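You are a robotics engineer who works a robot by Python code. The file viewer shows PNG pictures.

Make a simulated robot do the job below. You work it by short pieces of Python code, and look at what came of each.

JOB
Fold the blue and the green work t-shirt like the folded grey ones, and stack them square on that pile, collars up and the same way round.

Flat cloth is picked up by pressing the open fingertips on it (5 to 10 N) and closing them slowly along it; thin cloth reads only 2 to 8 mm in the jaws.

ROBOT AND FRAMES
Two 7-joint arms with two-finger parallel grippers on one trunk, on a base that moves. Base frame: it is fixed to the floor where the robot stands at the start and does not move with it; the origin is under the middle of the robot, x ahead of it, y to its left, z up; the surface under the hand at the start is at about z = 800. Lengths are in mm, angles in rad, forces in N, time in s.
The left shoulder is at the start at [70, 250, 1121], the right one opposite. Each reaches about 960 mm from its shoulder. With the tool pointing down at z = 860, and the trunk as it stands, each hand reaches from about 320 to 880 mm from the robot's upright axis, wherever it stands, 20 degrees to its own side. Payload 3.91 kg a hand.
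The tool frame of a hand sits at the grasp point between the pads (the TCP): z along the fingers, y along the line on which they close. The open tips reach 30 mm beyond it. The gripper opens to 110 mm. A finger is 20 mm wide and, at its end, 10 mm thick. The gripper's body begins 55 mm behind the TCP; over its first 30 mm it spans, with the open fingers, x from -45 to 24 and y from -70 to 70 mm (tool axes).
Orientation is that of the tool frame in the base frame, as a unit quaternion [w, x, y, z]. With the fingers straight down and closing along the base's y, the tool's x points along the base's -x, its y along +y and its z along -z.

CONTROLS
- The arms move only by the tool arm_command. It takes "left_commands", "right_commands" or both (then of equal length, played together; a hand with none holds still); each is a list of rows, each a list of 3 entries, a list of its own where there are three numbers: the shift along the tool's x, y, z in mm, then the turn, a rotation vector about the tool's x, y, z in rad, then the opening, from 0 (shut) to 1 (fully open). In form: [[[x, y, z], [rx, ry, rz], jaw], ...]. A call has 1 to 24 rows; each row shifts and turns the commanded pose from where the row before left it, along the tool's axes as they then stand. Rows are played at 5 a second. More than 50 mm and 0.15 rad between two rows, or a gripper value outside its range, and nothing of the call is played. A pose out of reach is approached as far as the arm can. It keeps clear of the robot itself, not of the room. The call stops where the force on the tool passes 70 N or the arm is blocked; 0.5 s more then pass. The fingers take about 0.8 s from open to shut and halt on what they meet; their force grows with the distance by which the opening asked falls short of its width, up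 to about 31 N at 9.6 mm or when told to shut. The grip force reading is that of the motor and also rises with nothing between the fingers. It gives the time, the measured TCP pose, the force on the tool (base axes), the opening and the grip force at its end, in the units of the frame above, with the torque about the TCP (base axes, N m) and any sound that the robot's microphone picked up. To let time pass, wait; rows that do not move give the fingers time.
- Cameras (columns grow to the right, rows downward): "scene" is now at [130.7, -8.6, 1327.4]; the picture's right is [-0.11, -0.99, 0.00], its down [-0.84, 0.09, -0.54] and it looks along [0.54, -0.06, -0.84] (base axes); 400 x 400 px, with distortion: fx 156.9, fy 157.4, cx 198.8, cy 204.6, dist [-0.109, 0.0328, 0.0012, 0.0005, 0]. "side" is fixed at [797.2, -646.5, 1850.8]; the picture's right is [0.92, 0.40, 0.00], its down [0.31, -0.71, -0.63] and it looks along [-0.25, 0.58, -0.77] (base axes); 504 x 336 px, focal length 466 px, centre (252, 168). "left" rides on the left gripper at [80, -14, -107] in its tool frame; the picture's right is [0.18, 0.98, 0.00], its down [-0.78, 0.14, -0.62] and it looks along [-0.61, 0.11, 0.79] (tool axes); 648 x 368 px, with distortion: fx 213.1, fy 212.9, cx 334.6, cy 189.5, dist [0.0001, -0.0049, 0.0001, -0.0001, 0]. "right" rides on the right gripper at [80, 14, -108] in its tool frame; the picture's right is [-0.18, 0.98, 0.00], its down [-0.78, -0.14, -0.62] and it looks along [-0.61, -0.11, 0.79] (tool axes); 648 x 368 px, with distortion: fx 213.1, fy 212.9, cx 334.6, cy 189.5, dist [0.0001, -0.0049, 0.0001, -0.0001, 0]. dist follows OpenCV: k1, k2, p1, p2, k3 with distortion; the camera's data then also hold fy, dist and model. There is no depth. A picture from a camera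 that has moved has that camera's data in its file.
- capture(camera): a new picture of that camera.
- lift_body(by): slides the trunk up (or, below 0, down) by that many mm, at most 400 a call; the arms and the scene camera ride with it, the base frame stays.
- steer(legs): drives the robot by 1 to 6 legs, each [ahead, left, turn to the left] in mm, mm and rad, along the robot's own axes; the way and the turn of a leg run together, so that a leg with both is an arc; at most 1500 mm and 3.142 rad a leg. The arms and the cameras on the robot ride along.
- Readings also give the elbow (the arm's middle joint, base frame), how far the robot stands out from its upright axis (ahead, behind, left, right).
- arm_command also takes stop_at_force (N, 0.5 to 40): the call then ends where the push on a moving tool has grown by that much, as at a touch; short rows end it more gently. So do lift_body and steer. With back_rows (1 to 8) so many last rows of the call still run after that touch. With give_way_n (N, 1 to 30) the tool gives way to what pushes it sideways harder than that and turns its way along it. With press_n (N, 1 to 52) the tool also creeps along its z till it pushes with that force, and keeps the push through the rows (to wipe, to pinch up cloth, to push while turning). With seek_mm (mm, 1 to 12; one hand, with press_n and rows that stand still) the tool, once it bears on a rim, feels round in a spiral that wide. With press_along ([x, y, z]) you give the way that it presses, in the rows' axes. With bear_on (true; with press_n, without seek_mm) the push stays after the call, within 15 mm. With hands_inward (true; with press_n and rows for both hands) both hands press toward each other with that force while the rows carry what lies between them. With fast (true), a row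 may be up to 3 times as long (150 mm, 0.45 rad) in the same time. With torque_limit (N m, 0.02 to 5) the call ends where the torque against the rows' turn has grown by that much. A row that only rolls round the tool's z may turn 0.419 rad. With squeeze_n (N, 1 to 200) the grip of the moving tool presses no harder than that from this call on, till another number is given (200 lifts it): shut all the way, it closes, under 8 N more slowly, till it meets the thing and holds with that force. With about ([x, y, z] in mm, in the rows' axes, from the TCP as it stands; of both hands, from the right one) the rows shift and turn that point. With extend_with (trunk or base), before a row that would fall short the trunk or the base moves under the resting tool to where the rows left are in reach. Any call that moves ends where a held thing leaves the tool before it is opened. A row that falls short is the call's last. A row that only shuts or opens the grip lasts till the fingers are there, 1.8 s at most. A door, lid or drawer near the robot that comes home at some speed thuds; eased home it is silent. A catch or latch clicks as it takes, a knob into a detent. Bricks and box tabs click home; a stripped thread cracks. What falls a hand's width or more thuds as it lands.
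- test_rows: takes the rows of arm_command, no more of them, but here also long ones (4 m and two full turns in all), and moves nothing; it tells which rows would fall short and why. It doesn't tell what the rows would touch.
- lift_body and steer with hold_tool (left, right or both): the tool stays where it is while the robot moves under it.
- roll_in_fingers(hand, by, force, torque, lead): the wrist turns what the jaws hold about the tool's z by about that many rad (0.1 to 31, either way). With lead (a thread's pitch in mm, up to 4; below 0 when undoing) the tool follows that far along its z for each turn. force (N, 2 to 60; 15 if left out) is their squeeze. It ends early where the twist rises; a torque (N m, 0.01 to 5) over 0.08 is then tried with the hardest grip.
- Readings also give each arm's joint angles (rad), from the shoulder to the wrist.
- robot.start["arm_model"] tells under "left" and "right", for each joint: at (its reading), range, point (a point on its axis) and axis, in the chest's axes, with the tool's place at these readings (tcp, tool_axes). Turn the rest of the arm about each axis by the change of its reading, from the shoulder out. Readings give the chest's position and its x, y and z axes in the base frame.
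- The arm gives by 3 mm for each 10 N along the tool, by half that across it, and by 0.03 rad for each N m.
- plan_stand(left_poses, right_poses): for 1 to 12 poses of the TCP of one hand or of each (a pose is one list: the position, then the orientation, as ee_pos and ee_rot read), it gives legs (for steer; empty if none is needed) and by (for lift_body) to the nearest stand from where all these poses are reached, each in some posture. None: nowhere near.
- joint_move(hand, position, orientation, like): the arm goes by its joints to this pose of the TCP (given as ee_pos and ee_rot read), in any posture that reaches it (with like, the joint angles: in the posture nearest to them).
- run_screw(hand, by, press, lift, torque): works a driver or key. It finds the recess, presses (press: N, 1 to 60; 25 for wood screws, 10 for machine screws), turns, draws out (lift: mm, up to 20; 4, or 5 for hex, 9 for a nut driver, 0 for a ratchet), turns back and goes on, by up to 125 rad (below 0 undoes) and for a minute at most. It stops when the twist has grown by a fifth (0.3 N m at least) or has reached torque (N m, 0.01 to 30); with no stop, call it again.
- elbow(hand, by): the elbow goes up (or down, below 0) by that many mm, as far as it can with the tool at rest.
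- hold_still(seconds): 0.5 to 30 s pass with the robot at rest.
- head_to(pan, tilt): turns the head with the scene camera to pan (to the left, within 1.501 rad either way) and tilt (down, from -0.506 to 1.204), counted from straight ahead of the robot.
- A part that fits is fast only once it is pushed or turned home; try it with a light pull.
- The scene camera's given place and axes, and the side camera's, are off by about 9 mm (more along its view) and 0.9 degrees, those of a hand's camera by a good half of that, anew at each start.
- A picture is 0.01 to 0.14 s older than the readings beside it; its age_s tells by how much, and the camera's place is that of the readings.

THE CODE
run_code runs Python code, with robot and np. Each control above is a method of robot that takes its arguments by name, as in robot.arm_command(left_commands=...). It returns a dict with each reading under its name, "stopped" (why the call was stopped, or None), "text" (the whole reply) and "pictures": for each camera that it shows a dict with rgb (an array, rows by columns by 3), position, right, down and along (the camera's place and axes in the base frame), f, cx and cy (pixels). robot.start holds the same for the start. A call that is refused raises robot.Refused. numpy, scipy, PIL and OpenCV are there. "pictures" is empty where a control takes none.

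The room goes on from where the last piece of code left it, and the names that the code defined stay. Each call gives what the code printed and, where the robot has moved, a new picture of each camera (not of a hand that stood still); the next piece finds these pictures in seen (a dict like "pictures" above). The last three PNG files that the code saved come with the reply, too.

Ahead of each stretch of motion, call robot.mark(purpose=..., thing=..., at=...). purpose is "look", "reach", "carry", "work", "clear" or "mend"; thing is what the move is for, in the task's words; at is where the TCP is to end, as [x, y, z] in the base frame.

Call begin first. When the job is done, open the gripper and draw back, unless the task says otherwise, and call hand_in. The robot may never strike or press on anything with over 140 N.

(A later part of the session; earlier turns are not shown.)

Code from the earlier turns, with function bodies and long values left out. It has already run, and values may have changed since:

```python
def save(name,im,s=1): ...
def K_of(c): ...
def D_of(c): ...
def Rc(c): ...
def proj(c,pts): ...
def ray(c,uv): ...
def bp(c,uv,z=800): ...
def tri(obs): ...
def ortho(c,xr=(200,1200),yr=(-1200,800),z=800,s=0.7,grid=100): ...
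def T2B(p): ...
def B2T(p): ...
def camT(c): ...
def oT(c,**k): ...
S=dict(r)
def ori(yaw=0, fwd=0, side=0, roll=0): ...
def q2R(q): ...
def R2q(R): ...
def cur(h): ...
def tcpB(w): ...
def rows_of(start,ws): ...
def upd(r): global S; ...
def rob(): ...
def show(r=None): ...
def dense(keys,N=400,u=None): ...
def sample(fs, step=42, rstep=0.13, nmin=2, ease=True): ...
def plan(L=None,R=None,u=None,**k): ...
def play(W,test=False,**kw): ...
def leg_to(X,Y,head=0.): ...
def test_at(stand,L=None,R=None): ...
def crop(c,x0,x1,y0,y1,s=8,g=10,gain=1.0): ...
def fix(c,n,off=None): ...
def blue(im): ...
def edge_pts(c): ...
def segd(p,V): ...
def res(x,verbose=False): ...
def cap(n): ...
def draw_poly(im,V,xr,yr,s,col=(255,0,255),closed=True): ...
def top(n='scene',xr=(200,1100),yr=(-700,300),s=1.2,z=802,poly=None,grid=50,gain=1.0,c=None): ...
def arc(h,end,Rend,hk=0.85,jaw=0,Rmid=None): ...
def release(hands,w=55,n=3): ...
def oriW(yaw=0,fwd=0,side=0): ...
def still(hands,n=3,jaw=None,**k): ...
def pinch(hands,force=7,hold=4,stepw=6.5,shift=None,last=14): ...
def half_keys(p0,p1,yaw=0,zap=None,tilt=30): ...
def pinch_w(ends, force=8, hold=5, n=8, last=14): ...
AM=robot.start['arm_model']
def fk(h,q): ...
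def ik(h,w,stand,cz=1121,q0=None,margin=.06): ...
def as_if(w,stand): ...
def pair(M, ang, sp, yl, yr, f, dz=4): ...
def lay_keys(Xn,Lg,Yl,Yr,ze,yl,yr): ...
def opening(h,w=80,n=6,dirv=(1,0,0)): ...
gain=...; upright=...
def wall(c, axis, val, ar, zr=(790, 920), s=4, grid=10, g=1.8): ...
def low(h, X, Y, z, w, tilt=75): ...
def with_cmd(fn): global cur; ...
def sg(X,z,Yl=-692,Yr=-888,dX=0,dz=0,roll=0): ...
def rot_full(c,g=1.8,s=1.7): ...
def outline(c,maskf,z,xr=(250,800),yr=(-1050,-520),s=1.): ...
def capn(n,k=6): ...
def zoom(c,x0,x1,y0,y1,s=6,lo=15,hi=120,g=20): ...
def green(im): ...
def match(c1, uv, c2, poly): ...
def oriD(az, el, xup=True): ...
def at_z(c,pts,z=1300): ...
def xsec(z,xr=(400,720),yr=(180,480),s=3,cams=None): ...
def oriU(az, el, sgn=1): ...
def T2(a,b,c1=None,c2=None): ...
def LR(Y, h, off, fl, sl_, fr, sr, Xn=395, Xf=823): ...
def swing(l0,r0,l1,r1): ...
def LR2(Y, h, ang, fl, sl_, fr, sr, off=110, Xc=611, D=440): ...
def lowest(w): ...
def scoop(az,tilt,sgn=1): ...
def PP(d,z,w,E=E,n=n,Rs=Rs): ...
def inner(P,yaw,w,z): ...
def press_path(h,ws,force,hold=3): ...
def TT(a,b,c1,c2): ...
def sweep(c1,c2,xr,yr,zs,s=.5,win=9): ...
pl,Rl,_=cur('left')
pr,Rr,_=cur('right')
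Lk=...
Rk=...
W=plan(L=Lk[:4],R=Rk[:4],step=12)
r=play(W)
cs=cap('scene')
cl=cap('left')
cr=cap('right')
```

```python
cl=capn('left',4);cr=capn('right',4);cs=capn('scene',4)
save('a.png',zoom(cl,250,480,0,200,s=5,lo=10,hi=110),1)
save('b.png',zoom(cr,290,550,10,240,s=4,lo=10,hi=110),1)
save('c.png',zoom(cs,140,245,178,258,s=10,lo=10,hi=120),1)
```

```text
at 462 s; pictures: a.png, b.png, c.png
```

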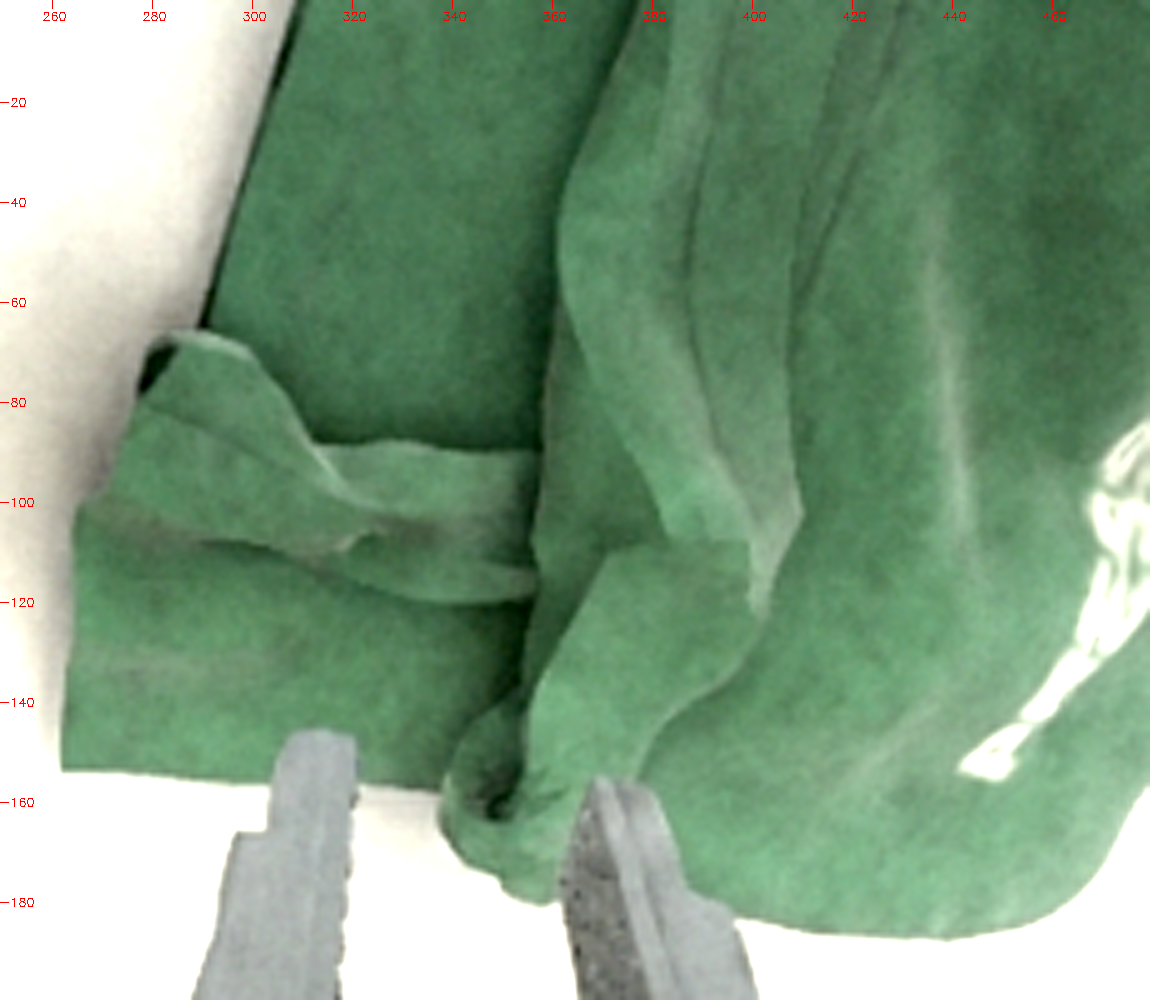

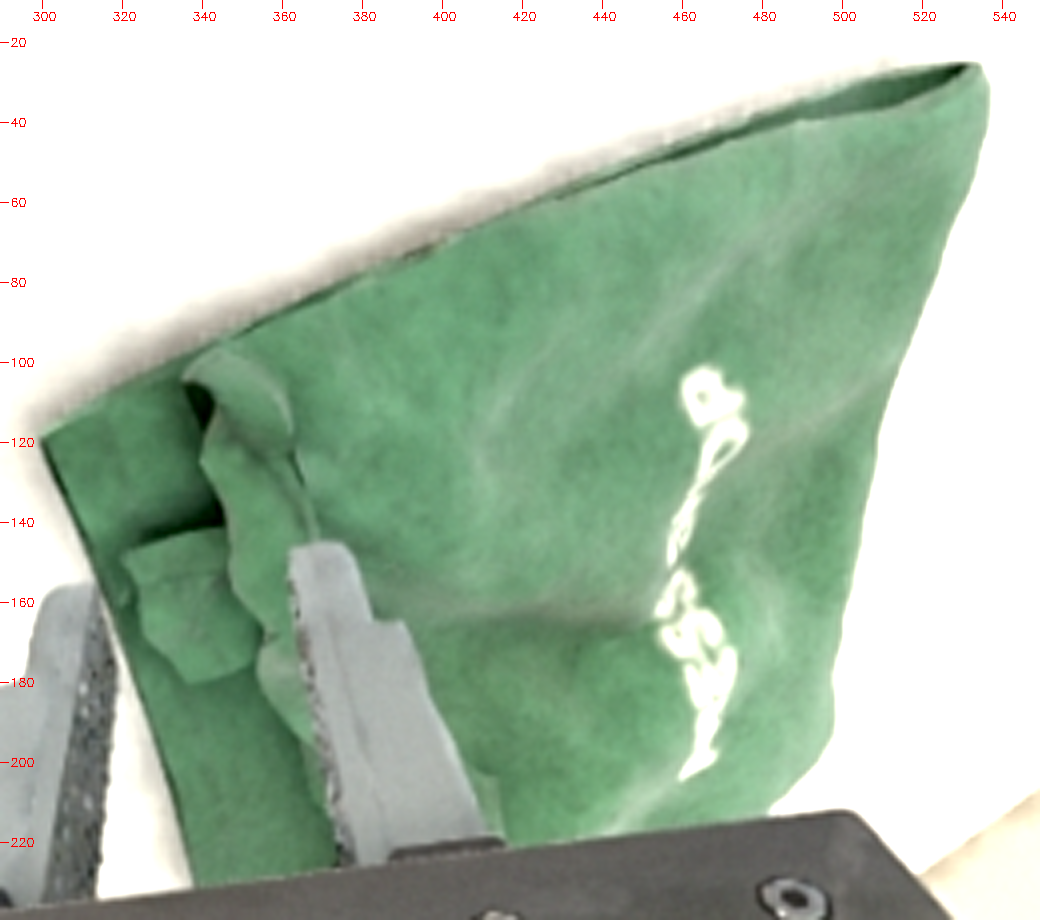

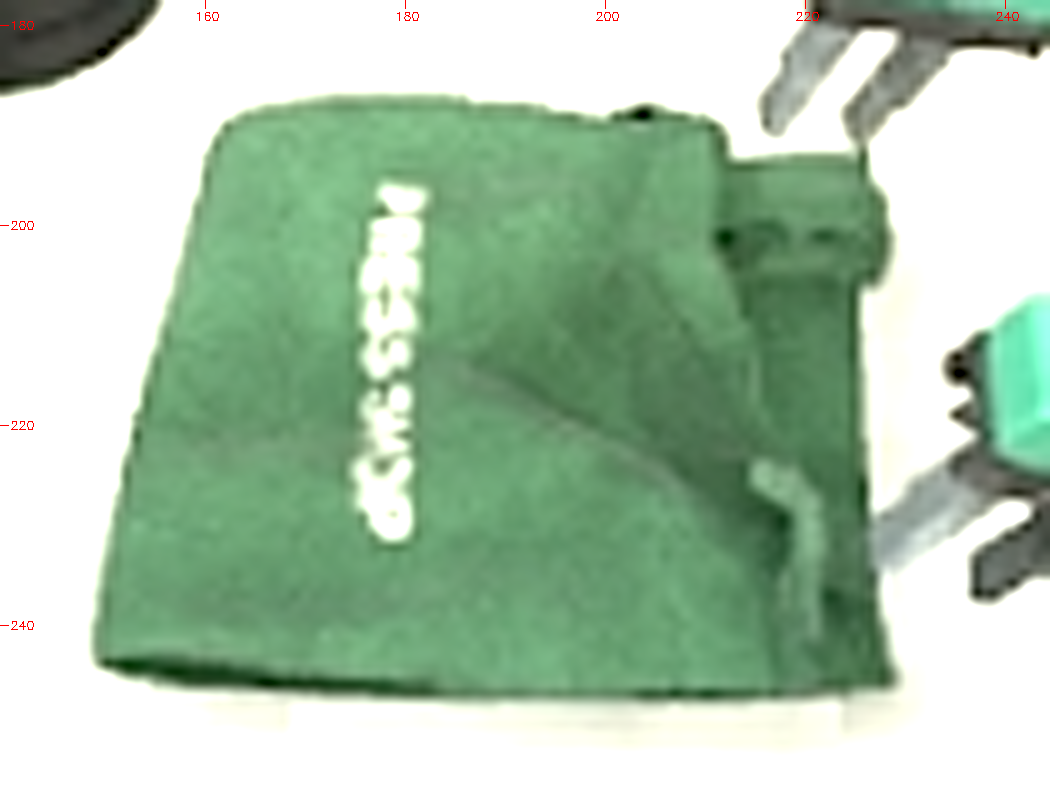

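```python
for z in(820,830,840,850):
    print(z,[np.round(bp(camT(cl),np.array(uv,float),z)[:2]) for uv in[(410,101),(402,122),(399,135),(378,154),(407,60),(417,5),(361,45),(356,105),(338,163),(376,0)]])
    print('  R',[np.round(bp(camT(cr),np.array(uv,float),z)[:2]) for uv in[(413,205),(345,95),(336,103),(362,115),(340,125),(355,172),(372,212),(300,119),(535,26)]])
    print('  S',[np.round(bp(camT(cs),np.array(uv,float),z)[:2]) for uv in[(202,203),(215,223.5),(221,228),(220,241),(211.5,190),(204,189)]])
save('a.png',np.hstack([top(c=cl,xr=(560,790),yr=(-510,-280),s=3,z=832,gain=1.9,grid=20),top(c=cs,xr=(560,790),yr=(-510,-280),s=3,z=832,gain=1.9,grid=20)]),1)
save('b.png',np.hstack([top(c=cr,xr=(440,700),yr=(-510,-280),s=3,z=832,gain=1.9,grid=20),top(c=cs,xr=(440,700),yr=(-510,-280),s=3,z=832,gain=1.9,grid=20)]),1)
```

```text
820 [array([ 658., -355.]), array([ 681., -350.]), array([ 697., -343.]), array([ 726., -358.]), array([ 627., -385.]), array([ 592., -401.]), array([ 631., -435.]), array([ 677., -416.]), array([ 745., -408.]), array([ 603., -436.])]
  R [array([ 654., -361.]), array([ 464., -429.]), array([ 467., -440.]), array([ 489., -416.]), array([ 489., -442.]), array([ 548., -440.]), array([ 622., -431.]), array([ 467., -478.]), array([ 478., -154.])]
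  S [array([ 675., -369.]), array([ 568., -423.]), array([ 547., -447.]), array([ 489., -439.]), array([ 753., -417.]), array([ 759., -380.])]
830 [array([ 657., -365.]), array([ 678., -360.]), array([ 693., -354.]), array([ 721., -368.]), array([ 627., -393.]), array([ 594., -408.]), array([ 631., -440.]), array([ 674., -423.]), array([ 739., -415.]), array([ 604., -442.])]
  R [array([ 641., -369.]), array([ 461., -434.]), array([ 464., -444.]), array([ 485., -421.]), array([ 485., -446.]), array([ 541., -444.]), array([ 611., -435.]), array([ 464., -480.]), array([ 475., -173.])]
  S [array([ 668., -369.]), array([ 563., -422.]), array([ 542., -445.]), array([ 485., -437.]), array([ 744., -416.]), array([ 751., -379.])]
840 [array([ 655., -375.]), array([ 676., -370.]), array([ 689., -364.]), array([ 715., -378.]), array([ 627., -401.]), array([ 596., -416.]), array([ 631., -446.]), array([ 672., -430.]), array([ 732., -422.]), array([ 606., -447.])]
  R [array([ 629., -378.]), array([ 458., -439.]), array([ 461., -448.]), array([ 481., -427.]), array([ 481., -450.]), array([ 534., -448.]), array([ 600., -440.]), array([ 461., -482.]), array([ 471., -192.])]
  S [array([ 660., -369.]), array([ 557., -421.]), array([ 537., -444.]), array([ 481., -436.]), array([ 736., -415.]), array([ 742., -379.])]
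850 [array([ 653., -385.]), array([ 673., -381.]), array([ 685., -375.]), array([ 710., -388.]), array([ 627., -410.]), array([ 598., -423.]), array([ 631., -452.]), array([ 669., -436.]), array([ 726., -429.]), array([ 607., -453.])]
  R [array([ 616., -386.]), array([ 456., -443.]), array([ 458., -452.]), array([ 477., -432.]), array([ 477., -454.]), array([ 527., -452.]), array([ 589., -444.]), array([ 459., -485.]), array([ 468., -210.])]
  S [array([ 653., -368.]), array([ 552., -420.]), array([ 532., -442.]), array([ 477., -434.]), array([ 727., -414.]), array([ 734., -379.])]
at 462 s; pictures: a.png, b.png
```

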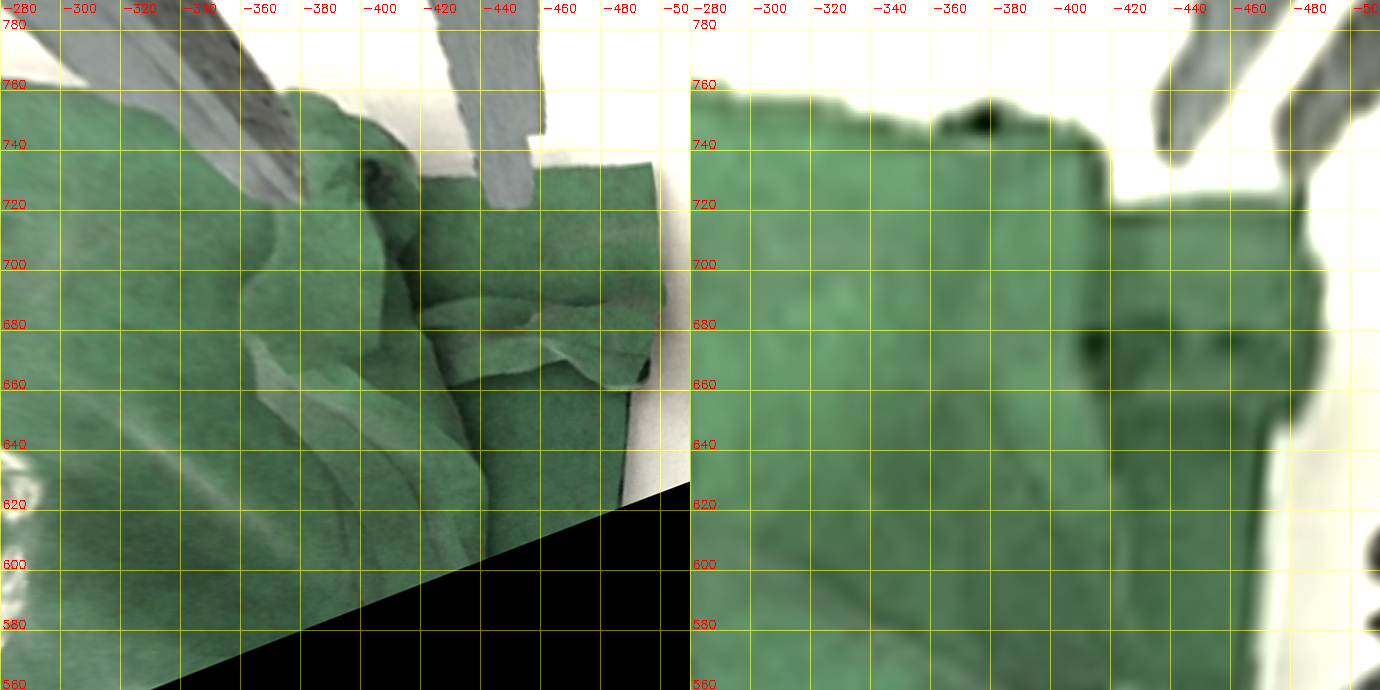

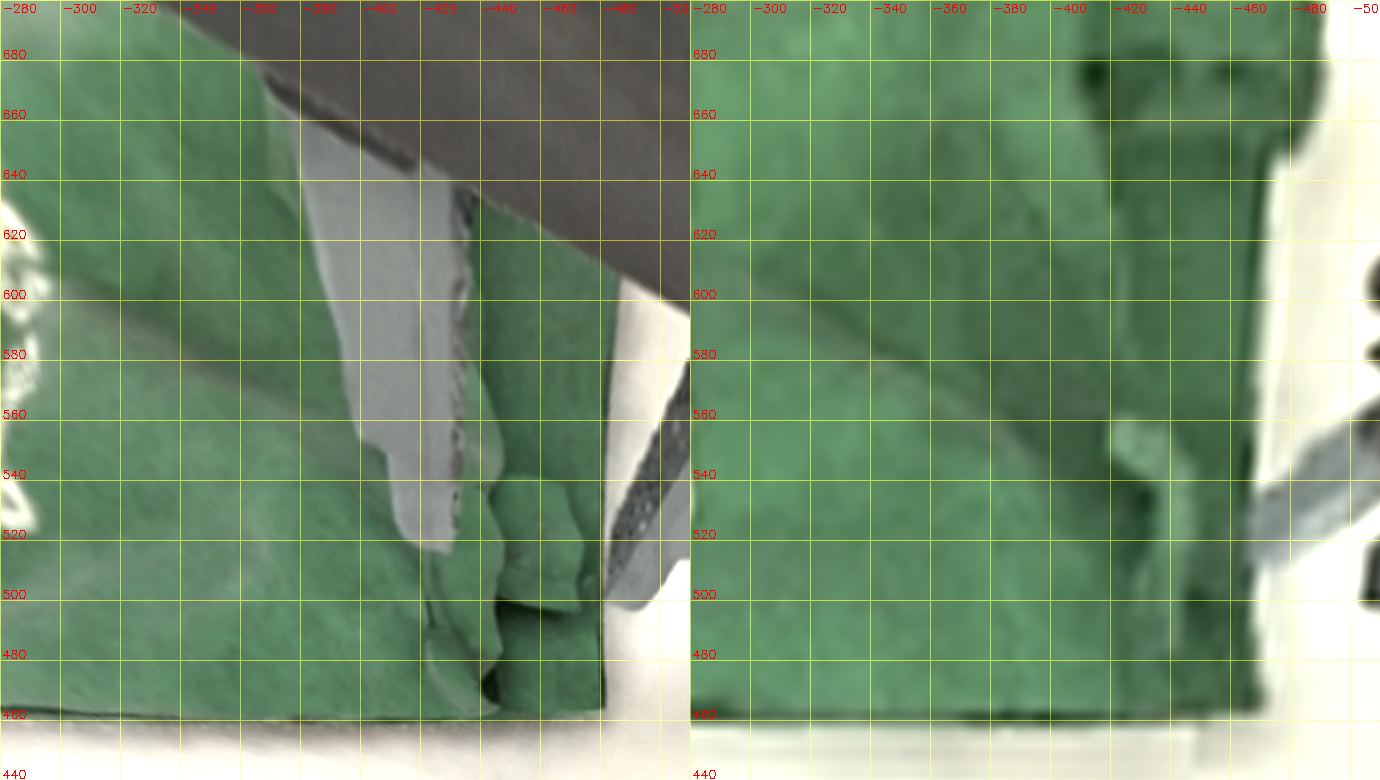

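```python
def chain(h,ws,stands,q0=None):
    q=np.array(S[h+'_joint angles'] if q0 is None else q0);out=[]
    for w,st in zip(ws,stands):
        q,e,a=ik(h,w,st[:3],st[3],q0=q);out.append((np.round(q,2).tolist(),e,a))
    return out
st0=(109,-356,-0.009,1205)
for stP in[(130,-60,0,1205),(130,-100,-0.15,1205),(130,20,-0.35,1205)]:
    print('stand',stP)
    for h,X,Y in(('left',712,-185),('right',520,-172)):
        ws=[((X-20,-400,900),oriW(-45),0),((X-20,-340,830),oriW(-90),0),((X-20,-480,830),oriW(-90,0,20),0),((X,-330,900),oriW(-135),0),((X,Y,860),oriW(-180,0,-10),0),((X,Y,810),oriW(-183,0,-25),0),((X,Y-100,950),oriW(-183,0,-15),0)]
        mid=tuple((np.array(st0)+stP)/2)
        for o in chain(h,ws,[st0,st0,st0,mid,stP,stP,stP]): print(h,o)
```

```text
stand (130, -60, 0, 1205)
left ([1.4, 0.2, -1.57, 1.48, 1.41, -1.52, 0.51], 0.0, 0.0)
left ([1.35, 0.32, -1.68, 1.53, 1.37, -1.39, -0.32], 0.0, 0.0)
left ([1.36, -0.23, -1.77, 0.97, 1.38, -1.67, -0.32], 0.0, 0.0)
left ([1.43, -0.01, -1.6, 1.26, 1.45, -1.5, -1.08], 0.0, 0.0)
left ([1.35, 0.08, -1.62, 1.35, 1.43, -1.3, -1.86], 0.0, 0.0)
left ([1.2, 0.19, -1.57, 1.39, 1.4, -1.03, -2.02], 0.0, 0.0)
left ([1.45, -0.12, -1.52, 1.18, 1.51, -1.33, -1.91], 0.0, 0.0)
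right ([1.38, 0.46, -1.65, 2.18, -1.8, 1.54, -0.63], 0.0, 0.0)
right ([1.19, 0.3, -1.64, 2.01, -1.98, 1.56, 0.15], 0.0, 0.0)
right ([1.1, 0.91, -1.58, 2.25, -1.96, 1.12, -0.23], 0.0, 0.0)
right ([1.28, 0.69, -1.53, 2.26, -1.84, 1.6, 0.77], 0.0, 0.0)
right ([1.17, 0.56, -1.56, 2.2, -1.95, 1.78, 1.63], 0.0, 0.0)
right ([1.14, 0.4, -1.69, 2.03, -2.01, 1.93, 1.73], 0.0, 0.0)
right ([1.31, 0.8, -1.44, 2.35, -1.75, 1.92, 1.58], 0.0, 0.0)
stand (130, -100, -0.15, 1205)
left ([1.4, 0.2, -1.57, 1.48, 1.41, -1.52, 0.51], 0.0, 0.0)
left ([1.35, 0.32, -1.68, 1.53, 1.37, -1.39, -0.32], 0.0, 0.0)
left ([1.36, -0.23, -1.77, 0.97, 1.38, -1.67, -0.32], 0.0, 0.0)
left ([1.43, 0.15, -1.6, 1.39, 1.45, -1.49, -1.02], 0.0, 0.0)
left ([1.36, 0.38, -1.62, 1.59, 1.41, -1.28, -1.77], 0.0, 0.0)
left ([1.21, 0.49, -1.58, 1.61, 1.37, -0.99, -1.94], 0.0, 0.0)
left ([1.46, 0.19, -1.54, 1.46, 1.51, -1.31, -1.78], 0.0, 0.0)
right ([1.38, 0.46, -1.65, 2.18, -1.8, 1.54, -0.63], 0.0, 0.0)
right ([1.19, 0.3, -1.64, 2.01, -1.98, 1.56, 0.15], 0.0, 0.0)
right ([1.1, 0.91, -1.58, 2.25, -1.96, 1.12, -0.23], 0.0, 0.0)
right ([1.29, 0.55, -1.54, 2.18, -1.83, 1.61, 0.76], 0.0, 0.0)
right ([1.19, 0.29, -1.58, 2.03, -1.94, 1.8, 1.58], 0.0, 0.0)
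right ([1.17, 0.14, -1.72, 1.86, -1.99, 1.93, 1.67], 0.0, 0.0)
right ([1.33, 0.5, -1.46, 2.2, -1.76, 1.95, 1.57], 0.0, 0.0)
stand (130, 20, -0.35, 1205)
left ([1.4, 0.2, -1.57, 1.48, 1.41, -1.52, 0.51], 0.0, 0.0)
left ([1.35, 0.32, -1.68, 1.53, 1.37, -1.39, -0.32], 0.0, 0.0)
left ([1.36, -0.23, -1.77, 0.97, 1.38, -1.67, -0.32], 0.0, 0.0)
left ([1.43, 0.14, -1.6, 1.35, 1.45, -1.5, -0.96], 0.0, 0.0)
left ([1.36, 0.36, -1.62, 1.51, 1.39, -1.27, -1.62], 0.0, 0.0)
left ([1.22, 0.47, -1.59, 1.57, 1.3, -0.96, -1.73], 0.0, 0.0)
left ([1.46, 0.17, -1.53, 1.33, 1.48, -1.31, -1.69], 0.0, 0.0)
right ([1.38, 0.46, -1.65, 2.18, -1.8, 1.54, -0.63], 0.0, 0.0)
right ([1.19, 0.3, -1.64, 2.01, -1.98, 1.56, 0.15], 0.0, 0.0)
right ([1.1, 0.91, -1.58, 2.25, -1.96, 1.12, -0.23], 0.0, 0.0)
right ([1.31, 0.6, -1.55, 2.17, -1.82, 1.59, 0.6], 0.0, 0.0)
right ([1.23, 0.39, -1.59, 2.03, -1.96, 1.75, 1.29], 0.0, 0.0)
right ([1.2, 0.24, -1.74, 1.9, -2.09, 1.88, 1.41], 0.0, 0.0)
right ([1.38, 0.59, -1.48, 2.12, -1.83, 1.87, 1.2], 0.0, 0.0)
at 462 s; pictures: none, as the robot has not moved
```

```python
Lk=[((694,-400,895),oriW(-40,0,14),40),((686,-336,858),oriW(-90,0,8),44)]
W=plan(L=Lk)
t=play(W,test=True)
if 'short' not in t['text']:
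    robot.mark(purpose='reach',thing='collar of the green t-shirt',at=tcpB(Lk[-1]))
    r=play(W);show(r)
    cl0=cl
    cl=capn('left',4)
    save('a.png',zoom(cl,200,480,20,230,s=4,lo=10,hi=110),1)
    save('b.png',np.hstack([top(c=cl,xr=(560,790),yr=(-510,-280),s=3,z=825,gain=1.9,grid=20),top(c=cl0,xr=(560,790),yr=(-510,-280),s=3,z=825,gain=1.9,grid=20)]),1)
```

```text
15 rows: every row is in reach
left tip [ 685.9 -335.8  858.5] z-axis [ 0.    0.14 -0.99] w 44.5 gf 0.0 F [0.2, -0.2, 0.3]
right tip [ 487.3 -475.9  887.2] z-axis [-0.    0.43 -0.9 ] w 32.8 gf 0.0 F [0.3, -0.1, 0.1]
t 465.5 stopped None robot [ 1.09444e+02 -3.56030e+02 -9.00000e-03] chest z 1205.0
at 466 s; pictures: scene, left, side, a.png, b.png
```

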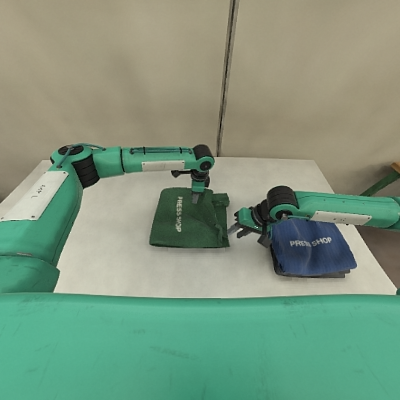

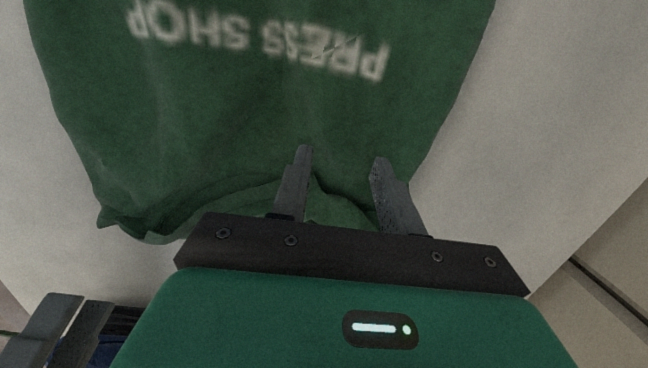

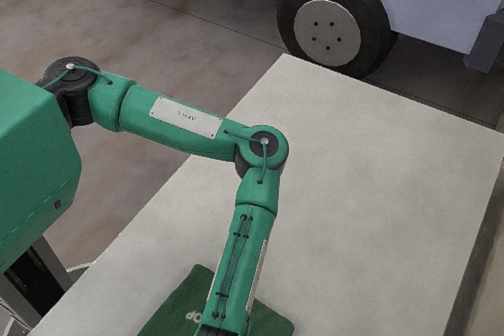

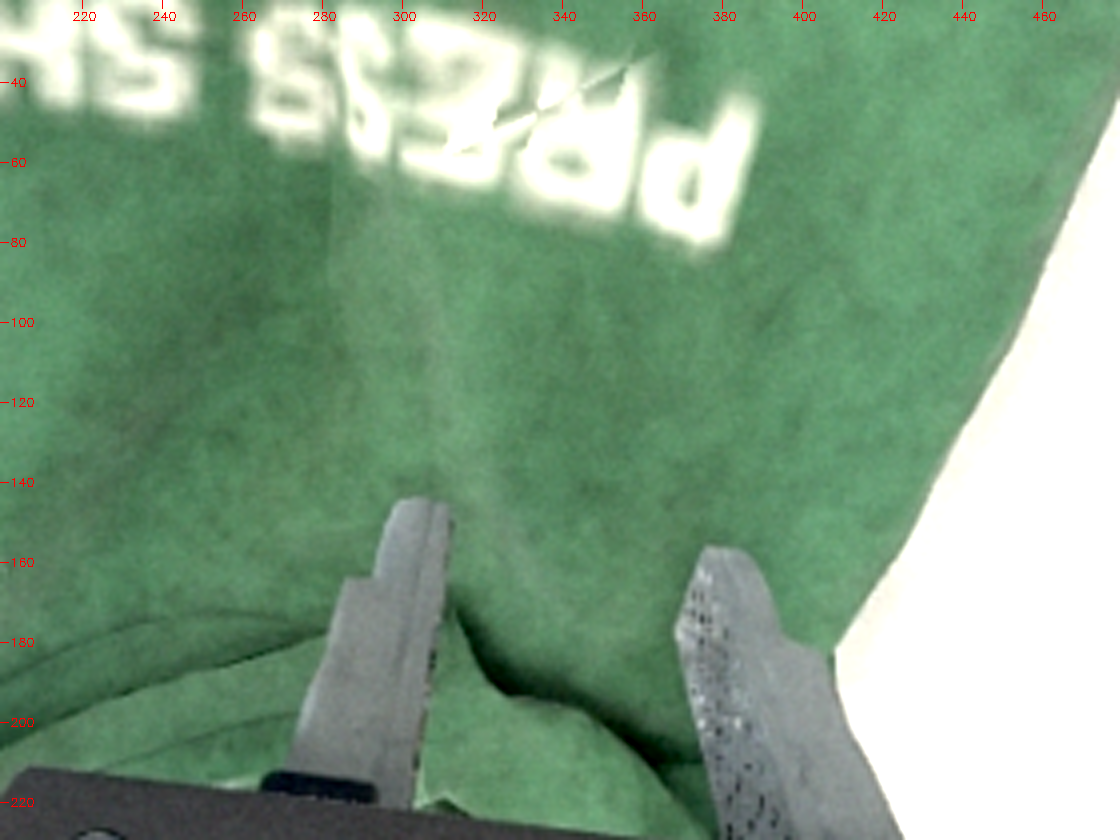

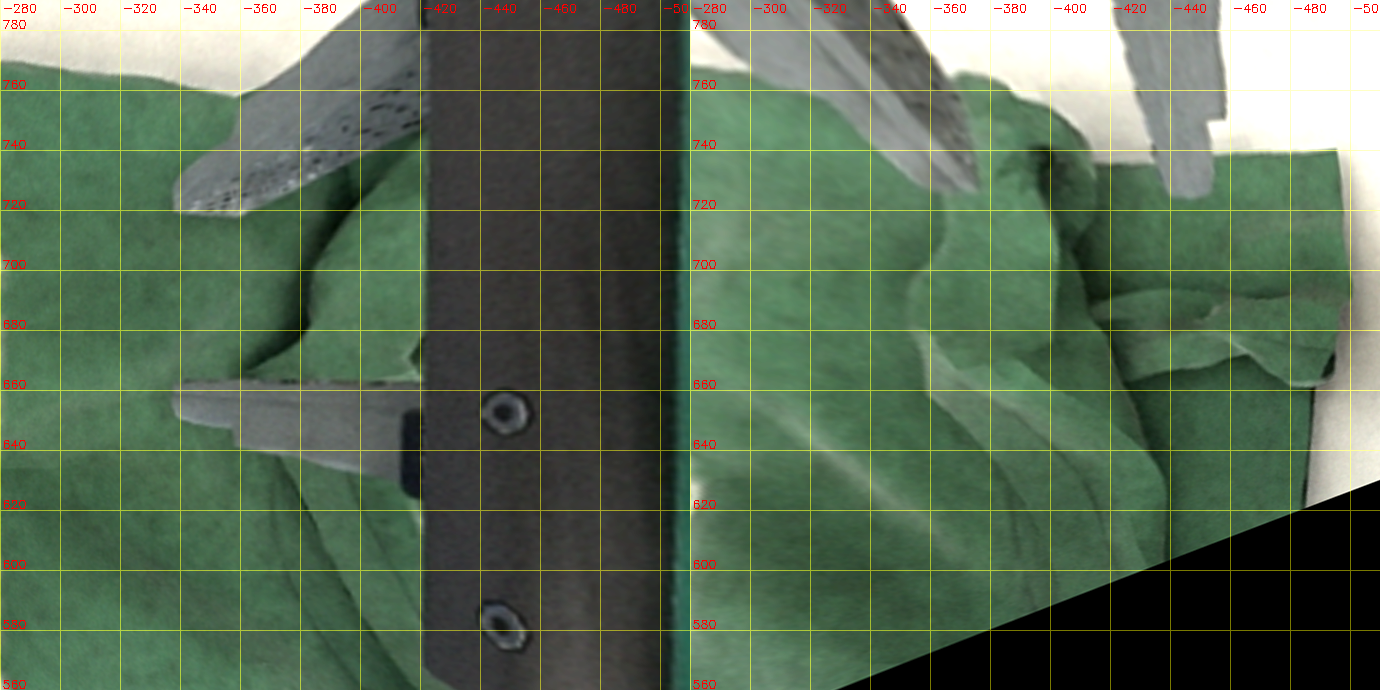

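```python
print('tip',TT((410,102),(312,171),cl0,cl))
for uv in[(402,122),(400,133),(388,143),(379,153)]:
    print(uv,match(cl0,uv,cl,[(312,171),(318,186),(325,193),(345,197),(360,209),(376,227)]))
print('P foot',TT((443,152),(385,43),cl0,cl))
save('a.png',upright(cl) if False else zoom(cl,60,520,0,260,s=2.5,lo=10,hi=110),1)
save('b.png',zoom(cl0,420,560,0,170,s=5,lo=10,hi=200),1)
```

```text
tip (array([ 662., -361.,  826.]), [3.5, 3.5])
(402, 122) (array([ 675., -371.,  840.]), array([321., 189.]), 0.2)
(400, 133) (array([ 685., -371.,  846.]), array([332., 194.]), 0.2)
(388, 143) (array([ 699., -375.,  843.]), array([347., 199.]), 0.4)
(379, 153) (array([ 711., -382.,  845.]), array([358., 208.]), 0.2)
P foot (array([ 704., -256.,  827.]), [1.0, 1.0])
at 466 s; pictures: a.png, b.png
```

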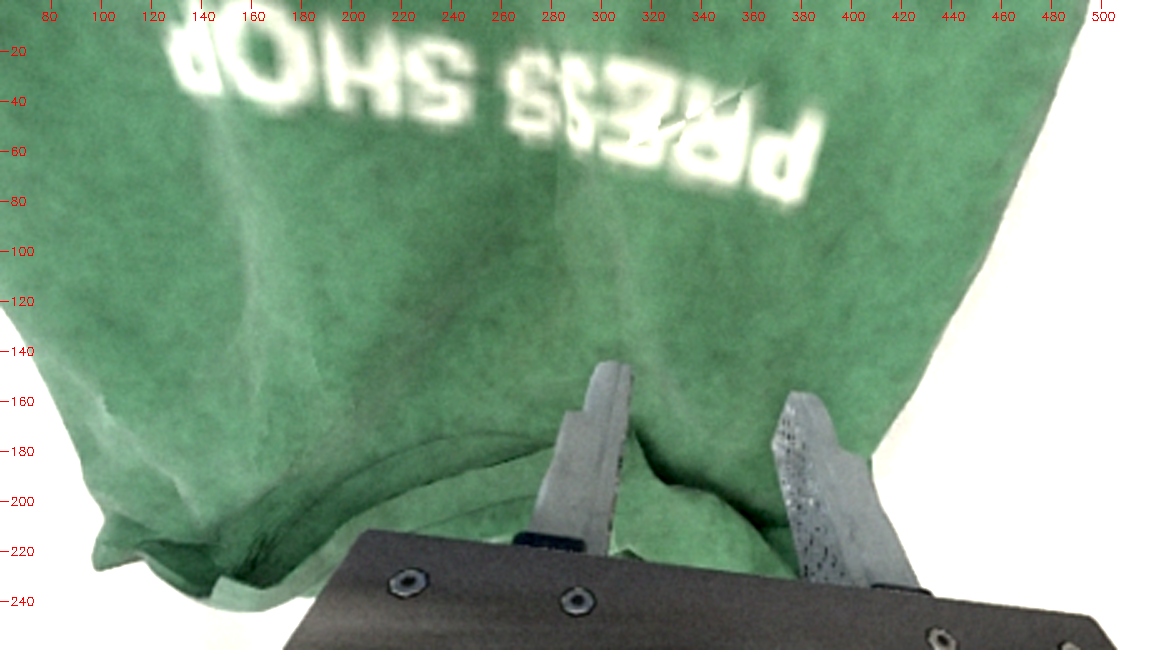

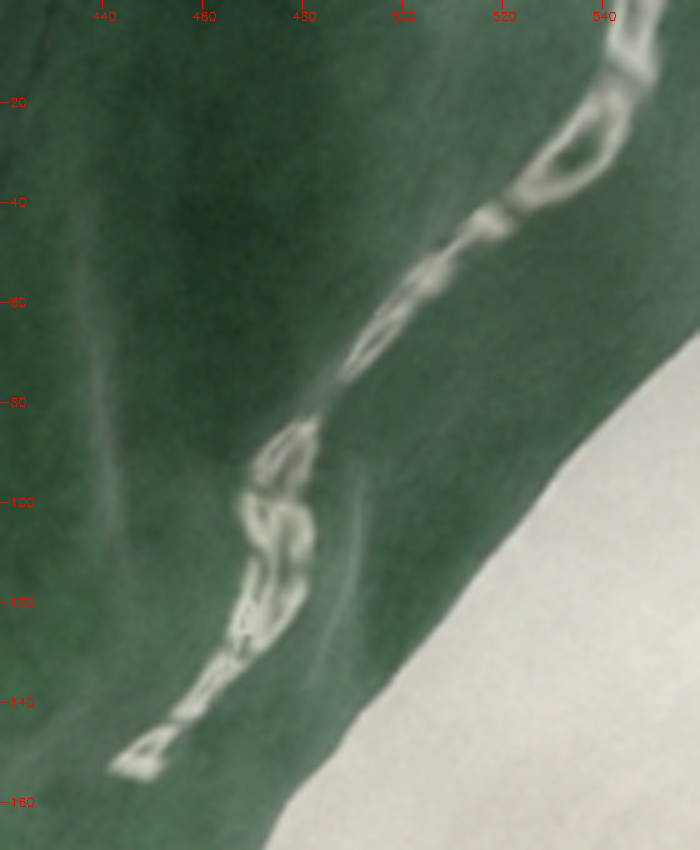

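```python
Lk=[((687,-340,836),oriW(-90,0,6),36),((687,-352,829),oriW(-90,0,6),34),((687,-385,830),oriW(-90,0,14),34),((686,-415,833),oriW(-90,0,26),34),((684,-450,831),oriW(-90,0,28),34),((682,-474,834),oriW(-90,0,24),34),((680,-480,868),oriW(-92,0,16),36)]
W=plan(L=Lk,step=13)
t=play(W,test=True)
if 'short' not in t['text']:
    robot.mark(purpose='work',thing='collar of the green t-shirt',at=tcpB(Lk[-1]))
    r=play(W);show(r)
    cl=capn('left',3);cs=capn('scene',3);cr=capn('right',3)
    save('a.png',zoom(cl,60,560,0,260,s=2.3,lo=10,hi=110),1)
    save('b.png',top(c=cs,xr=(400,850),yr=(-600,-80),s=1.6,z=825,gain=1.4),1)
    save('c.png',zoom(cr,290,550,10,240,s=3,lo=10,hi=110),1)
```

```text
17 rows: every row is in reach
left tip [ 680.5 -479.9  867.5] z-axis [-0.    0.27 -0.96] w 36.6 gf 0.0 F [0.1, -0.2, -0.3]
right tip [ 487.4 -476.1  887.2] z-axis [-0.    0.43 -0.9 ] w 32.8 gf 0.1 F [0.1, -0.1, -0.1]
t 469.3 stopped None robot [ 1.09444e+02 -3.56030e+02 -9.00000e-03] chest z 1205.7
at 469 s; pictures: scene, left, side, a.png, b.png, c.png
```

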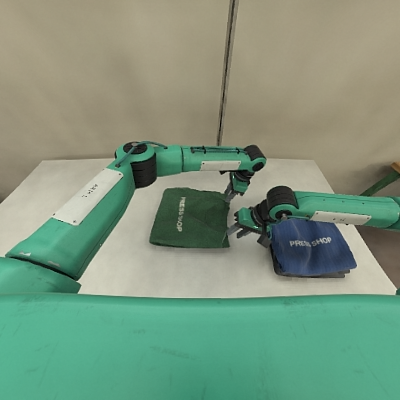

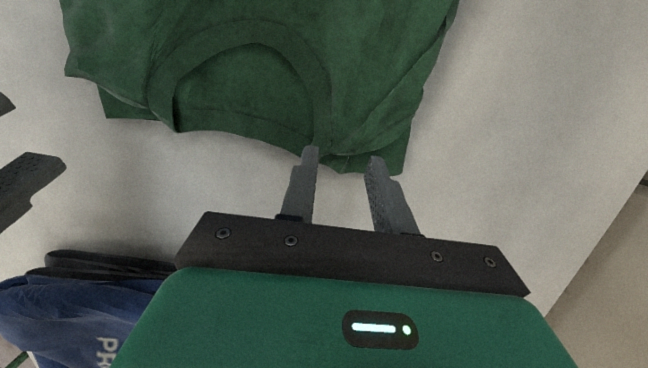

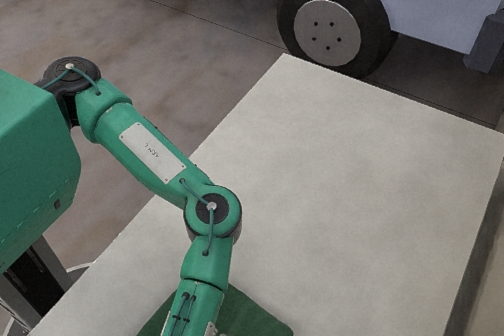

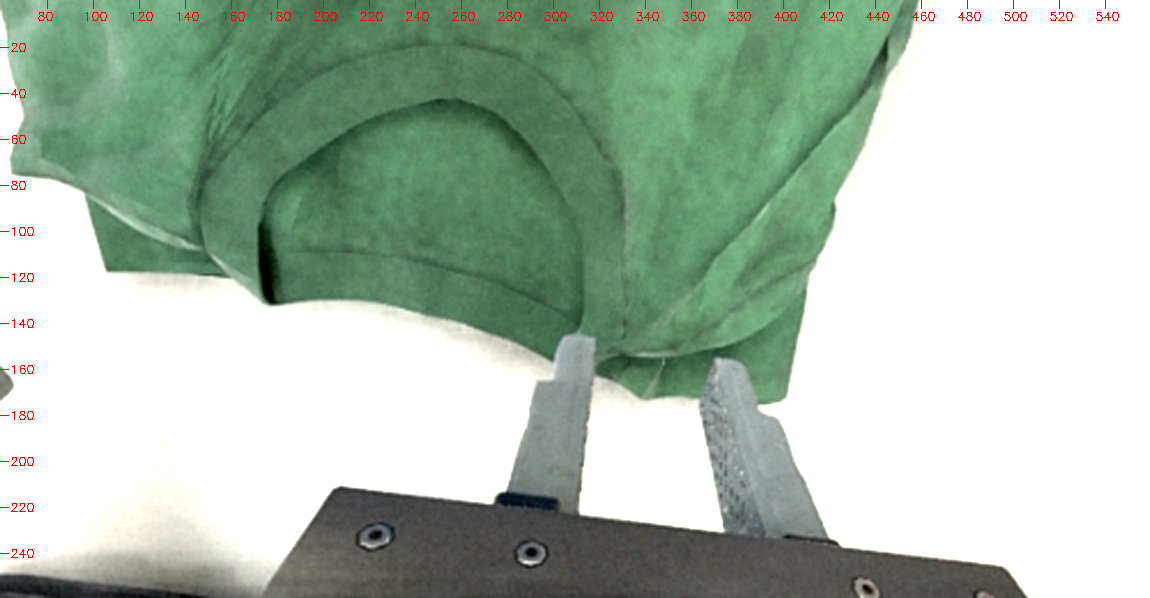

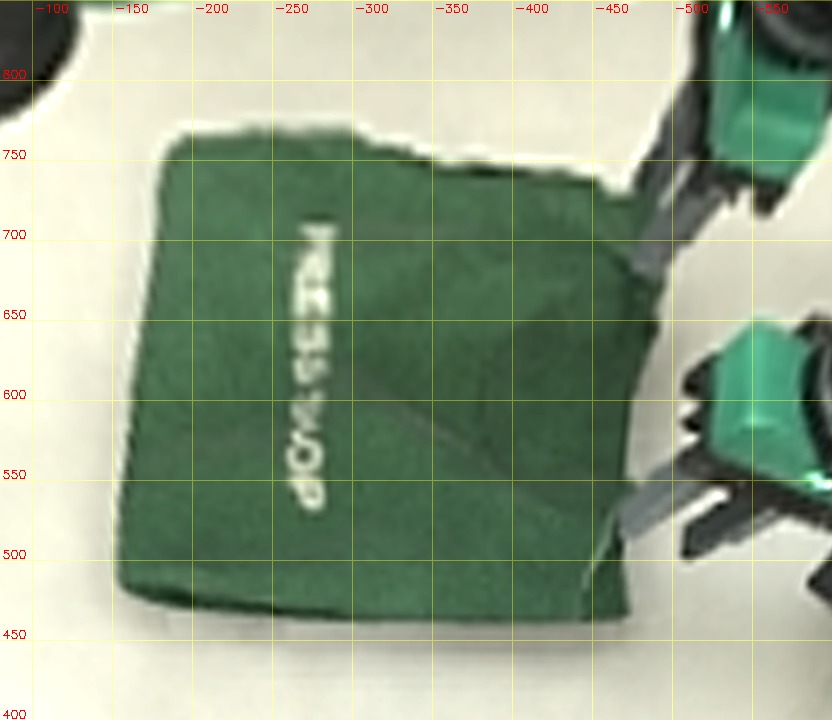

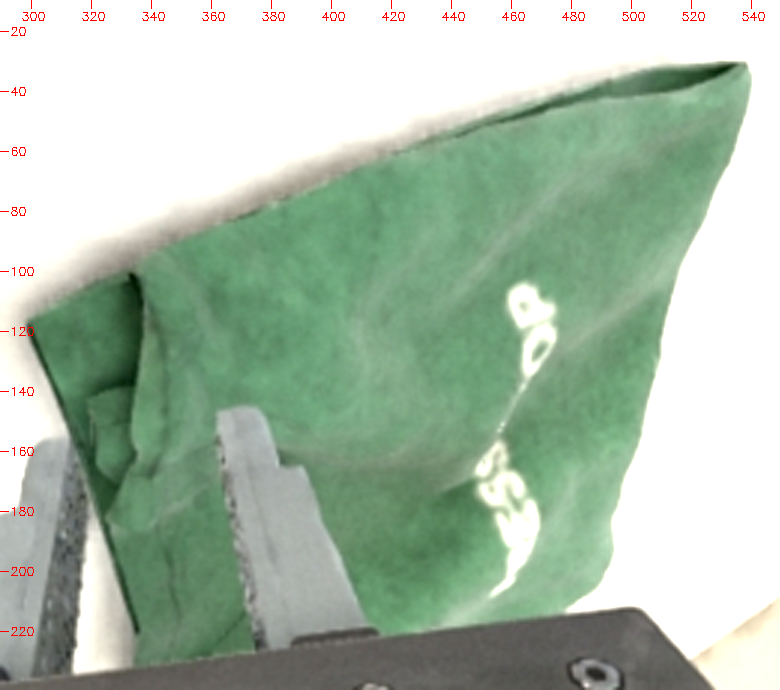

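```python
print(outline(cs,green,825,xr=(420,800),yr=(-460,-100)))
gl=np.array([712,-197,812.]);gr=np.array([522,-174,808.])
for st in[(109,-200,-0.01),(109,-150,-0.01),(120,-110,-0.01),(120,-150,-0.15),(120,-100,-0.15),(60,-180,0.1),(100,-220,0.2)]:
    L=[(gl+[0,0,100],scoop(-97,10),50),(gl,scoop(-97,20),50),(gl+[0,-60,90],scoop(-97,14),0)]
    R=[(gr+[0,0,100],scoop(-97,10),50),(gr,scoop(-97,20),50),(gr+[0,-60,90],scoop(-97,14),0)]
    Lw=[as_if(w,st) for w in L];Rw=[as_if(w,st) for w in R]
    W=plan(L=[((690,-450,900),oriW(-130),40)]+Lw,R=[((500,-460,905),oriW(-95),40)]+Rw)
    print(st,end=' ');t=play(W,test=True)
```

```text
{'centre': array([ 614., -309.]), 'centroid': array([ 607., -312.], dtype=float32), 'size': array([304., 302.]), 'ang': 89.3, 'fill': 0.913}
(109, -200, -0.01) 32 rows: every row is in reach
(109, -150, -0.01) 32 rows: every row is in reach
(120, -110, -0.01) 32 rows: every row is in reach
(120, -150, -0.15) 31 rows: every row is in reach
(120, -100, -0.15) 31 rows: every row is in reach
(60, -180, 0.1) 33 rows: every row is in reach
(100, -220, 0.2) 34 rows: every row is in reach
at 469 s; pictures: scene, side
```

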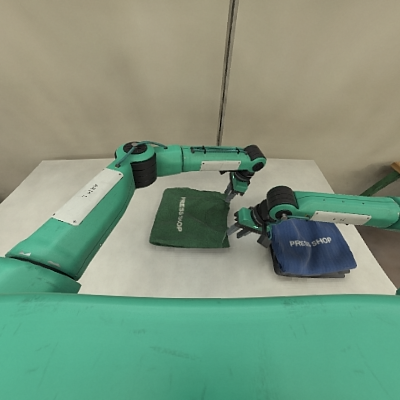

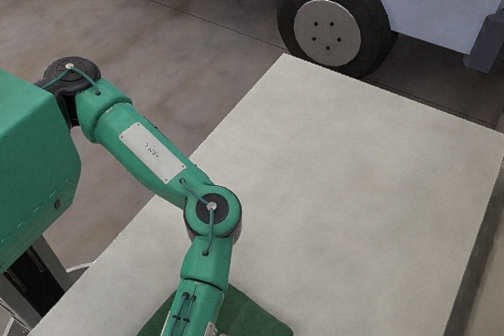

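```python
def tst(st,L,R,preL=(),preR=()):
    W=plan(L=list(preL)+[as_if(w,st) for w in L],R=list(preR)+[as_if(w,st) for w in R]);print(st,end=' ');return play(W,test=True)
preL=[((690,-450,900),oriW(-130),40)];preR=[((500,-460,905),oriW(-95),40)]
for st in[(109,-280,-0.01),(109,-250,-0.01),(109,-220,-0.01)]:
    L=[(gl+[0,0,100],scoop(-97,10),50),(gl,scoop(-97,20),50),(gl+[0,-40,90],scoop(-97,14),0),(gl+[-20,-70,300],scoop(-97,3),0)]
    R=[(gr+[0,0,100],scoop(-97,10),50),(gr,scoop(-97,20),50),(gr+[0,-40,90],scoop(-97,14),0),(gr+[-20,-70,300],scoop(-97,3),0)]
    tst(st,L,R,preL,preR)
def layK(Yc,Xn=665,zs=862,Lg=290,sp=191):
    out=[]
    for Y,dz in((Yc+sp/2,4),(Yc-sp/2,0)):
        ks=[(-10,-45,0),(0,0,3),(45,20,8),(85,45,12),(150,100,20),(235,200,33),(Lg-10,262,41),(Lg-3,Lg-10,43)]
        out.append([((Xn-o,Y,zs+Lg-d+dz),scoop(0,t),0) for o,d,t in ks])
    return out
Ls,Rs=layK(-785)
for st in[(-60,-785,0,1300),(-20,-785,0,1300),(20,-785,0,1330),(20,-785,0,1280),(60,-785,0,1360),(-20,-785,0,1250)]:
    print(st)
    for h,K in(('left',Ls),('right',Rs)):
        q0=[1.35,0.32,-1.68,1.53,1.37,-1.39,-0.32] if h=='left' else [1.19,0.3,-1.64,2.01,-1.98,1.56,0.15]
        o=chain(h,K,[st]*len(K),q0=q0);print('  ',h,o[0],o[4],o[-1])
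```

```text
(109, -280, -0.01) 37 rows: every row is in reach
(109, -250, -0.01) 37 rows: every row is in reach
(109, -220, -0.01) 37 rows: every row is in reach
(-60, -785, 0, 1300)
   left ([1.7, 0.26, -1.48, 1.01, 1.61, -1.75, -0.81], 0.0, 0.0) ([1.5, 0.59, -1.59, 1.97, 1.15, -1.48, -0.16], 0.0, 0.0) ([1.07, 0.55, -1.98, 2.23, 0.1, -1.61, 0.35], 0.0, 0.0)
   right ([1.63, 0.25, -1.33, 1.02, -1.66, 1.82, -0.81], 0.0, 0.0) ([1.36, 0.58, -1.44, 1.97, -2.07, 1.58, -0.21], 0.0, 0.0) ([1.55, 0.18, -2.51, 2.22, -2.8, 1.47, 0.95], 0.5, 0.4)
(-20, -785, 0, 1300)
   left ([1.7, 0.34, -1.47, 1.22, 1.64, -1.75, -0.68], 0.0, 0.0) ([1.5, 0.61, -1.6, 2.09, 1.14, -1.51, -0.07], 0.0, 0.0) ([1.06, 0.52, -2.05, 2.3, 0.05, -1.7, 0.42], 0.0, 0.0)
   right ([1.61, 0.33, -1.31, 1.22, -1.63, 1.84, -0.68], 0.0, 0.0) ([1.34, 0.6, -1.44, 2.09, -2.08, 1.62, -0.13], 0.0, 0.0) ([1.49, 0.15, -2.51, 2.28, -2.8, 1.58, 1.0], 1.4, 1.0)
(20, -785, 0, 1330)
   left ([1.66, 0.42, -1.48, 1.41, 1.64, -1.71, -0.56], 0.0, 0.0) ([1.45, 0.62, -1.65, 2.19, 1.06, -1.52, 0.03], 0.0, 0.0) ([0.99, 0.47, -2.14, 2.28, -0.04, -1.75, 0.5], 0.0, 0.0)
   right ([1.55, 0.4, -1.32, 1.42, -1.62, 1.81, -0.56], 0.0, 0.0) ([1.29, 0.62, -1.49, 2.19, -2.15, 1.63, -0.03], 0.0, 0.0) ([1.36, 0.11, -2.51, 2.26, -2.8, 1.69, 1.02], 4.9, 3.6)
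(20, -785, 0, 1280)
   left ([1.73, 0.4, -1.45, 1.37, 1.68, -1.78, -0.58], 0.0, 0.0) ([1.53, 0.62, -1.58, 2.21, 1.18, -1.57, 0.02], 0.0, 0.0) ([1.09, 0.46, -2.13, 2.39, 0.06, -1.83, 0.51], 0.0, 0.0)
   right ([1.62, 0.38, -1.28, 1.38, -1.58, 1.88, -0.57], 0.0, 0.0) ([1.36, 0.61, -1.42, 2.21, -2.04, 1.69, -0.04], 0.0, 0.0) ([1.47, 0.11, -2.51, 2.38, -2.8, 1.72, 1.06], 0.3, 0.2)
(60, -785, 0, 1360)
   left ([1.63, 0.48, -1.5, 1.58, 1.63, -1.67, -0.46], 0.0, 0.0) ([1.39, 0.61, -1.7, 2.28, 0.96, -1.53, 0.14], 0.0, 0.0) ([0.92, 0.43, -2.23, 2.24, -0.12, -1.8, 0.57], 0.0, 0.0)
   right ([1.51, 0.46, -1.34, 1.59, -1.62, 1.78, -0.46], 0.0, 0.0) ([1.23, 0.62, -1.55, 2.28, -2.24, 1.64, 0.06], 0.0, 0.0) ([1.23, 0.08, -2.51, 2.22, -2.8, 1.78, 1.04], 8.8, 6.2)
(-20, -785, 0, 1250)
   left ([1.76, 0.32, -1.44, 1.16, 1.67, -1.82, -0.7], 0.0, 0.0) ([1.57, 0.61, -1.54, 2.1, 1.24, -1.57, -0.09], 0.0, 0.0) ([1.16, 0.51, -2.02, 2.4, 0.17, -1.77, 0.43], 0.0, 0.0)
   right ([1.67, 0.3, -1.28, 1.17, -1.6, 1.9, -0.7], 0.0, 0.0) ([1.42, 0.6, -1.38, 2.1, -1.98, 1.69, -0.13], 0.0, 0.0) ([1.49, 0.28, -2.36, 2.39, -2.8, 1.66, 0.84], 0.0, 0.0)
at 469 s; pictures: scene, side
```

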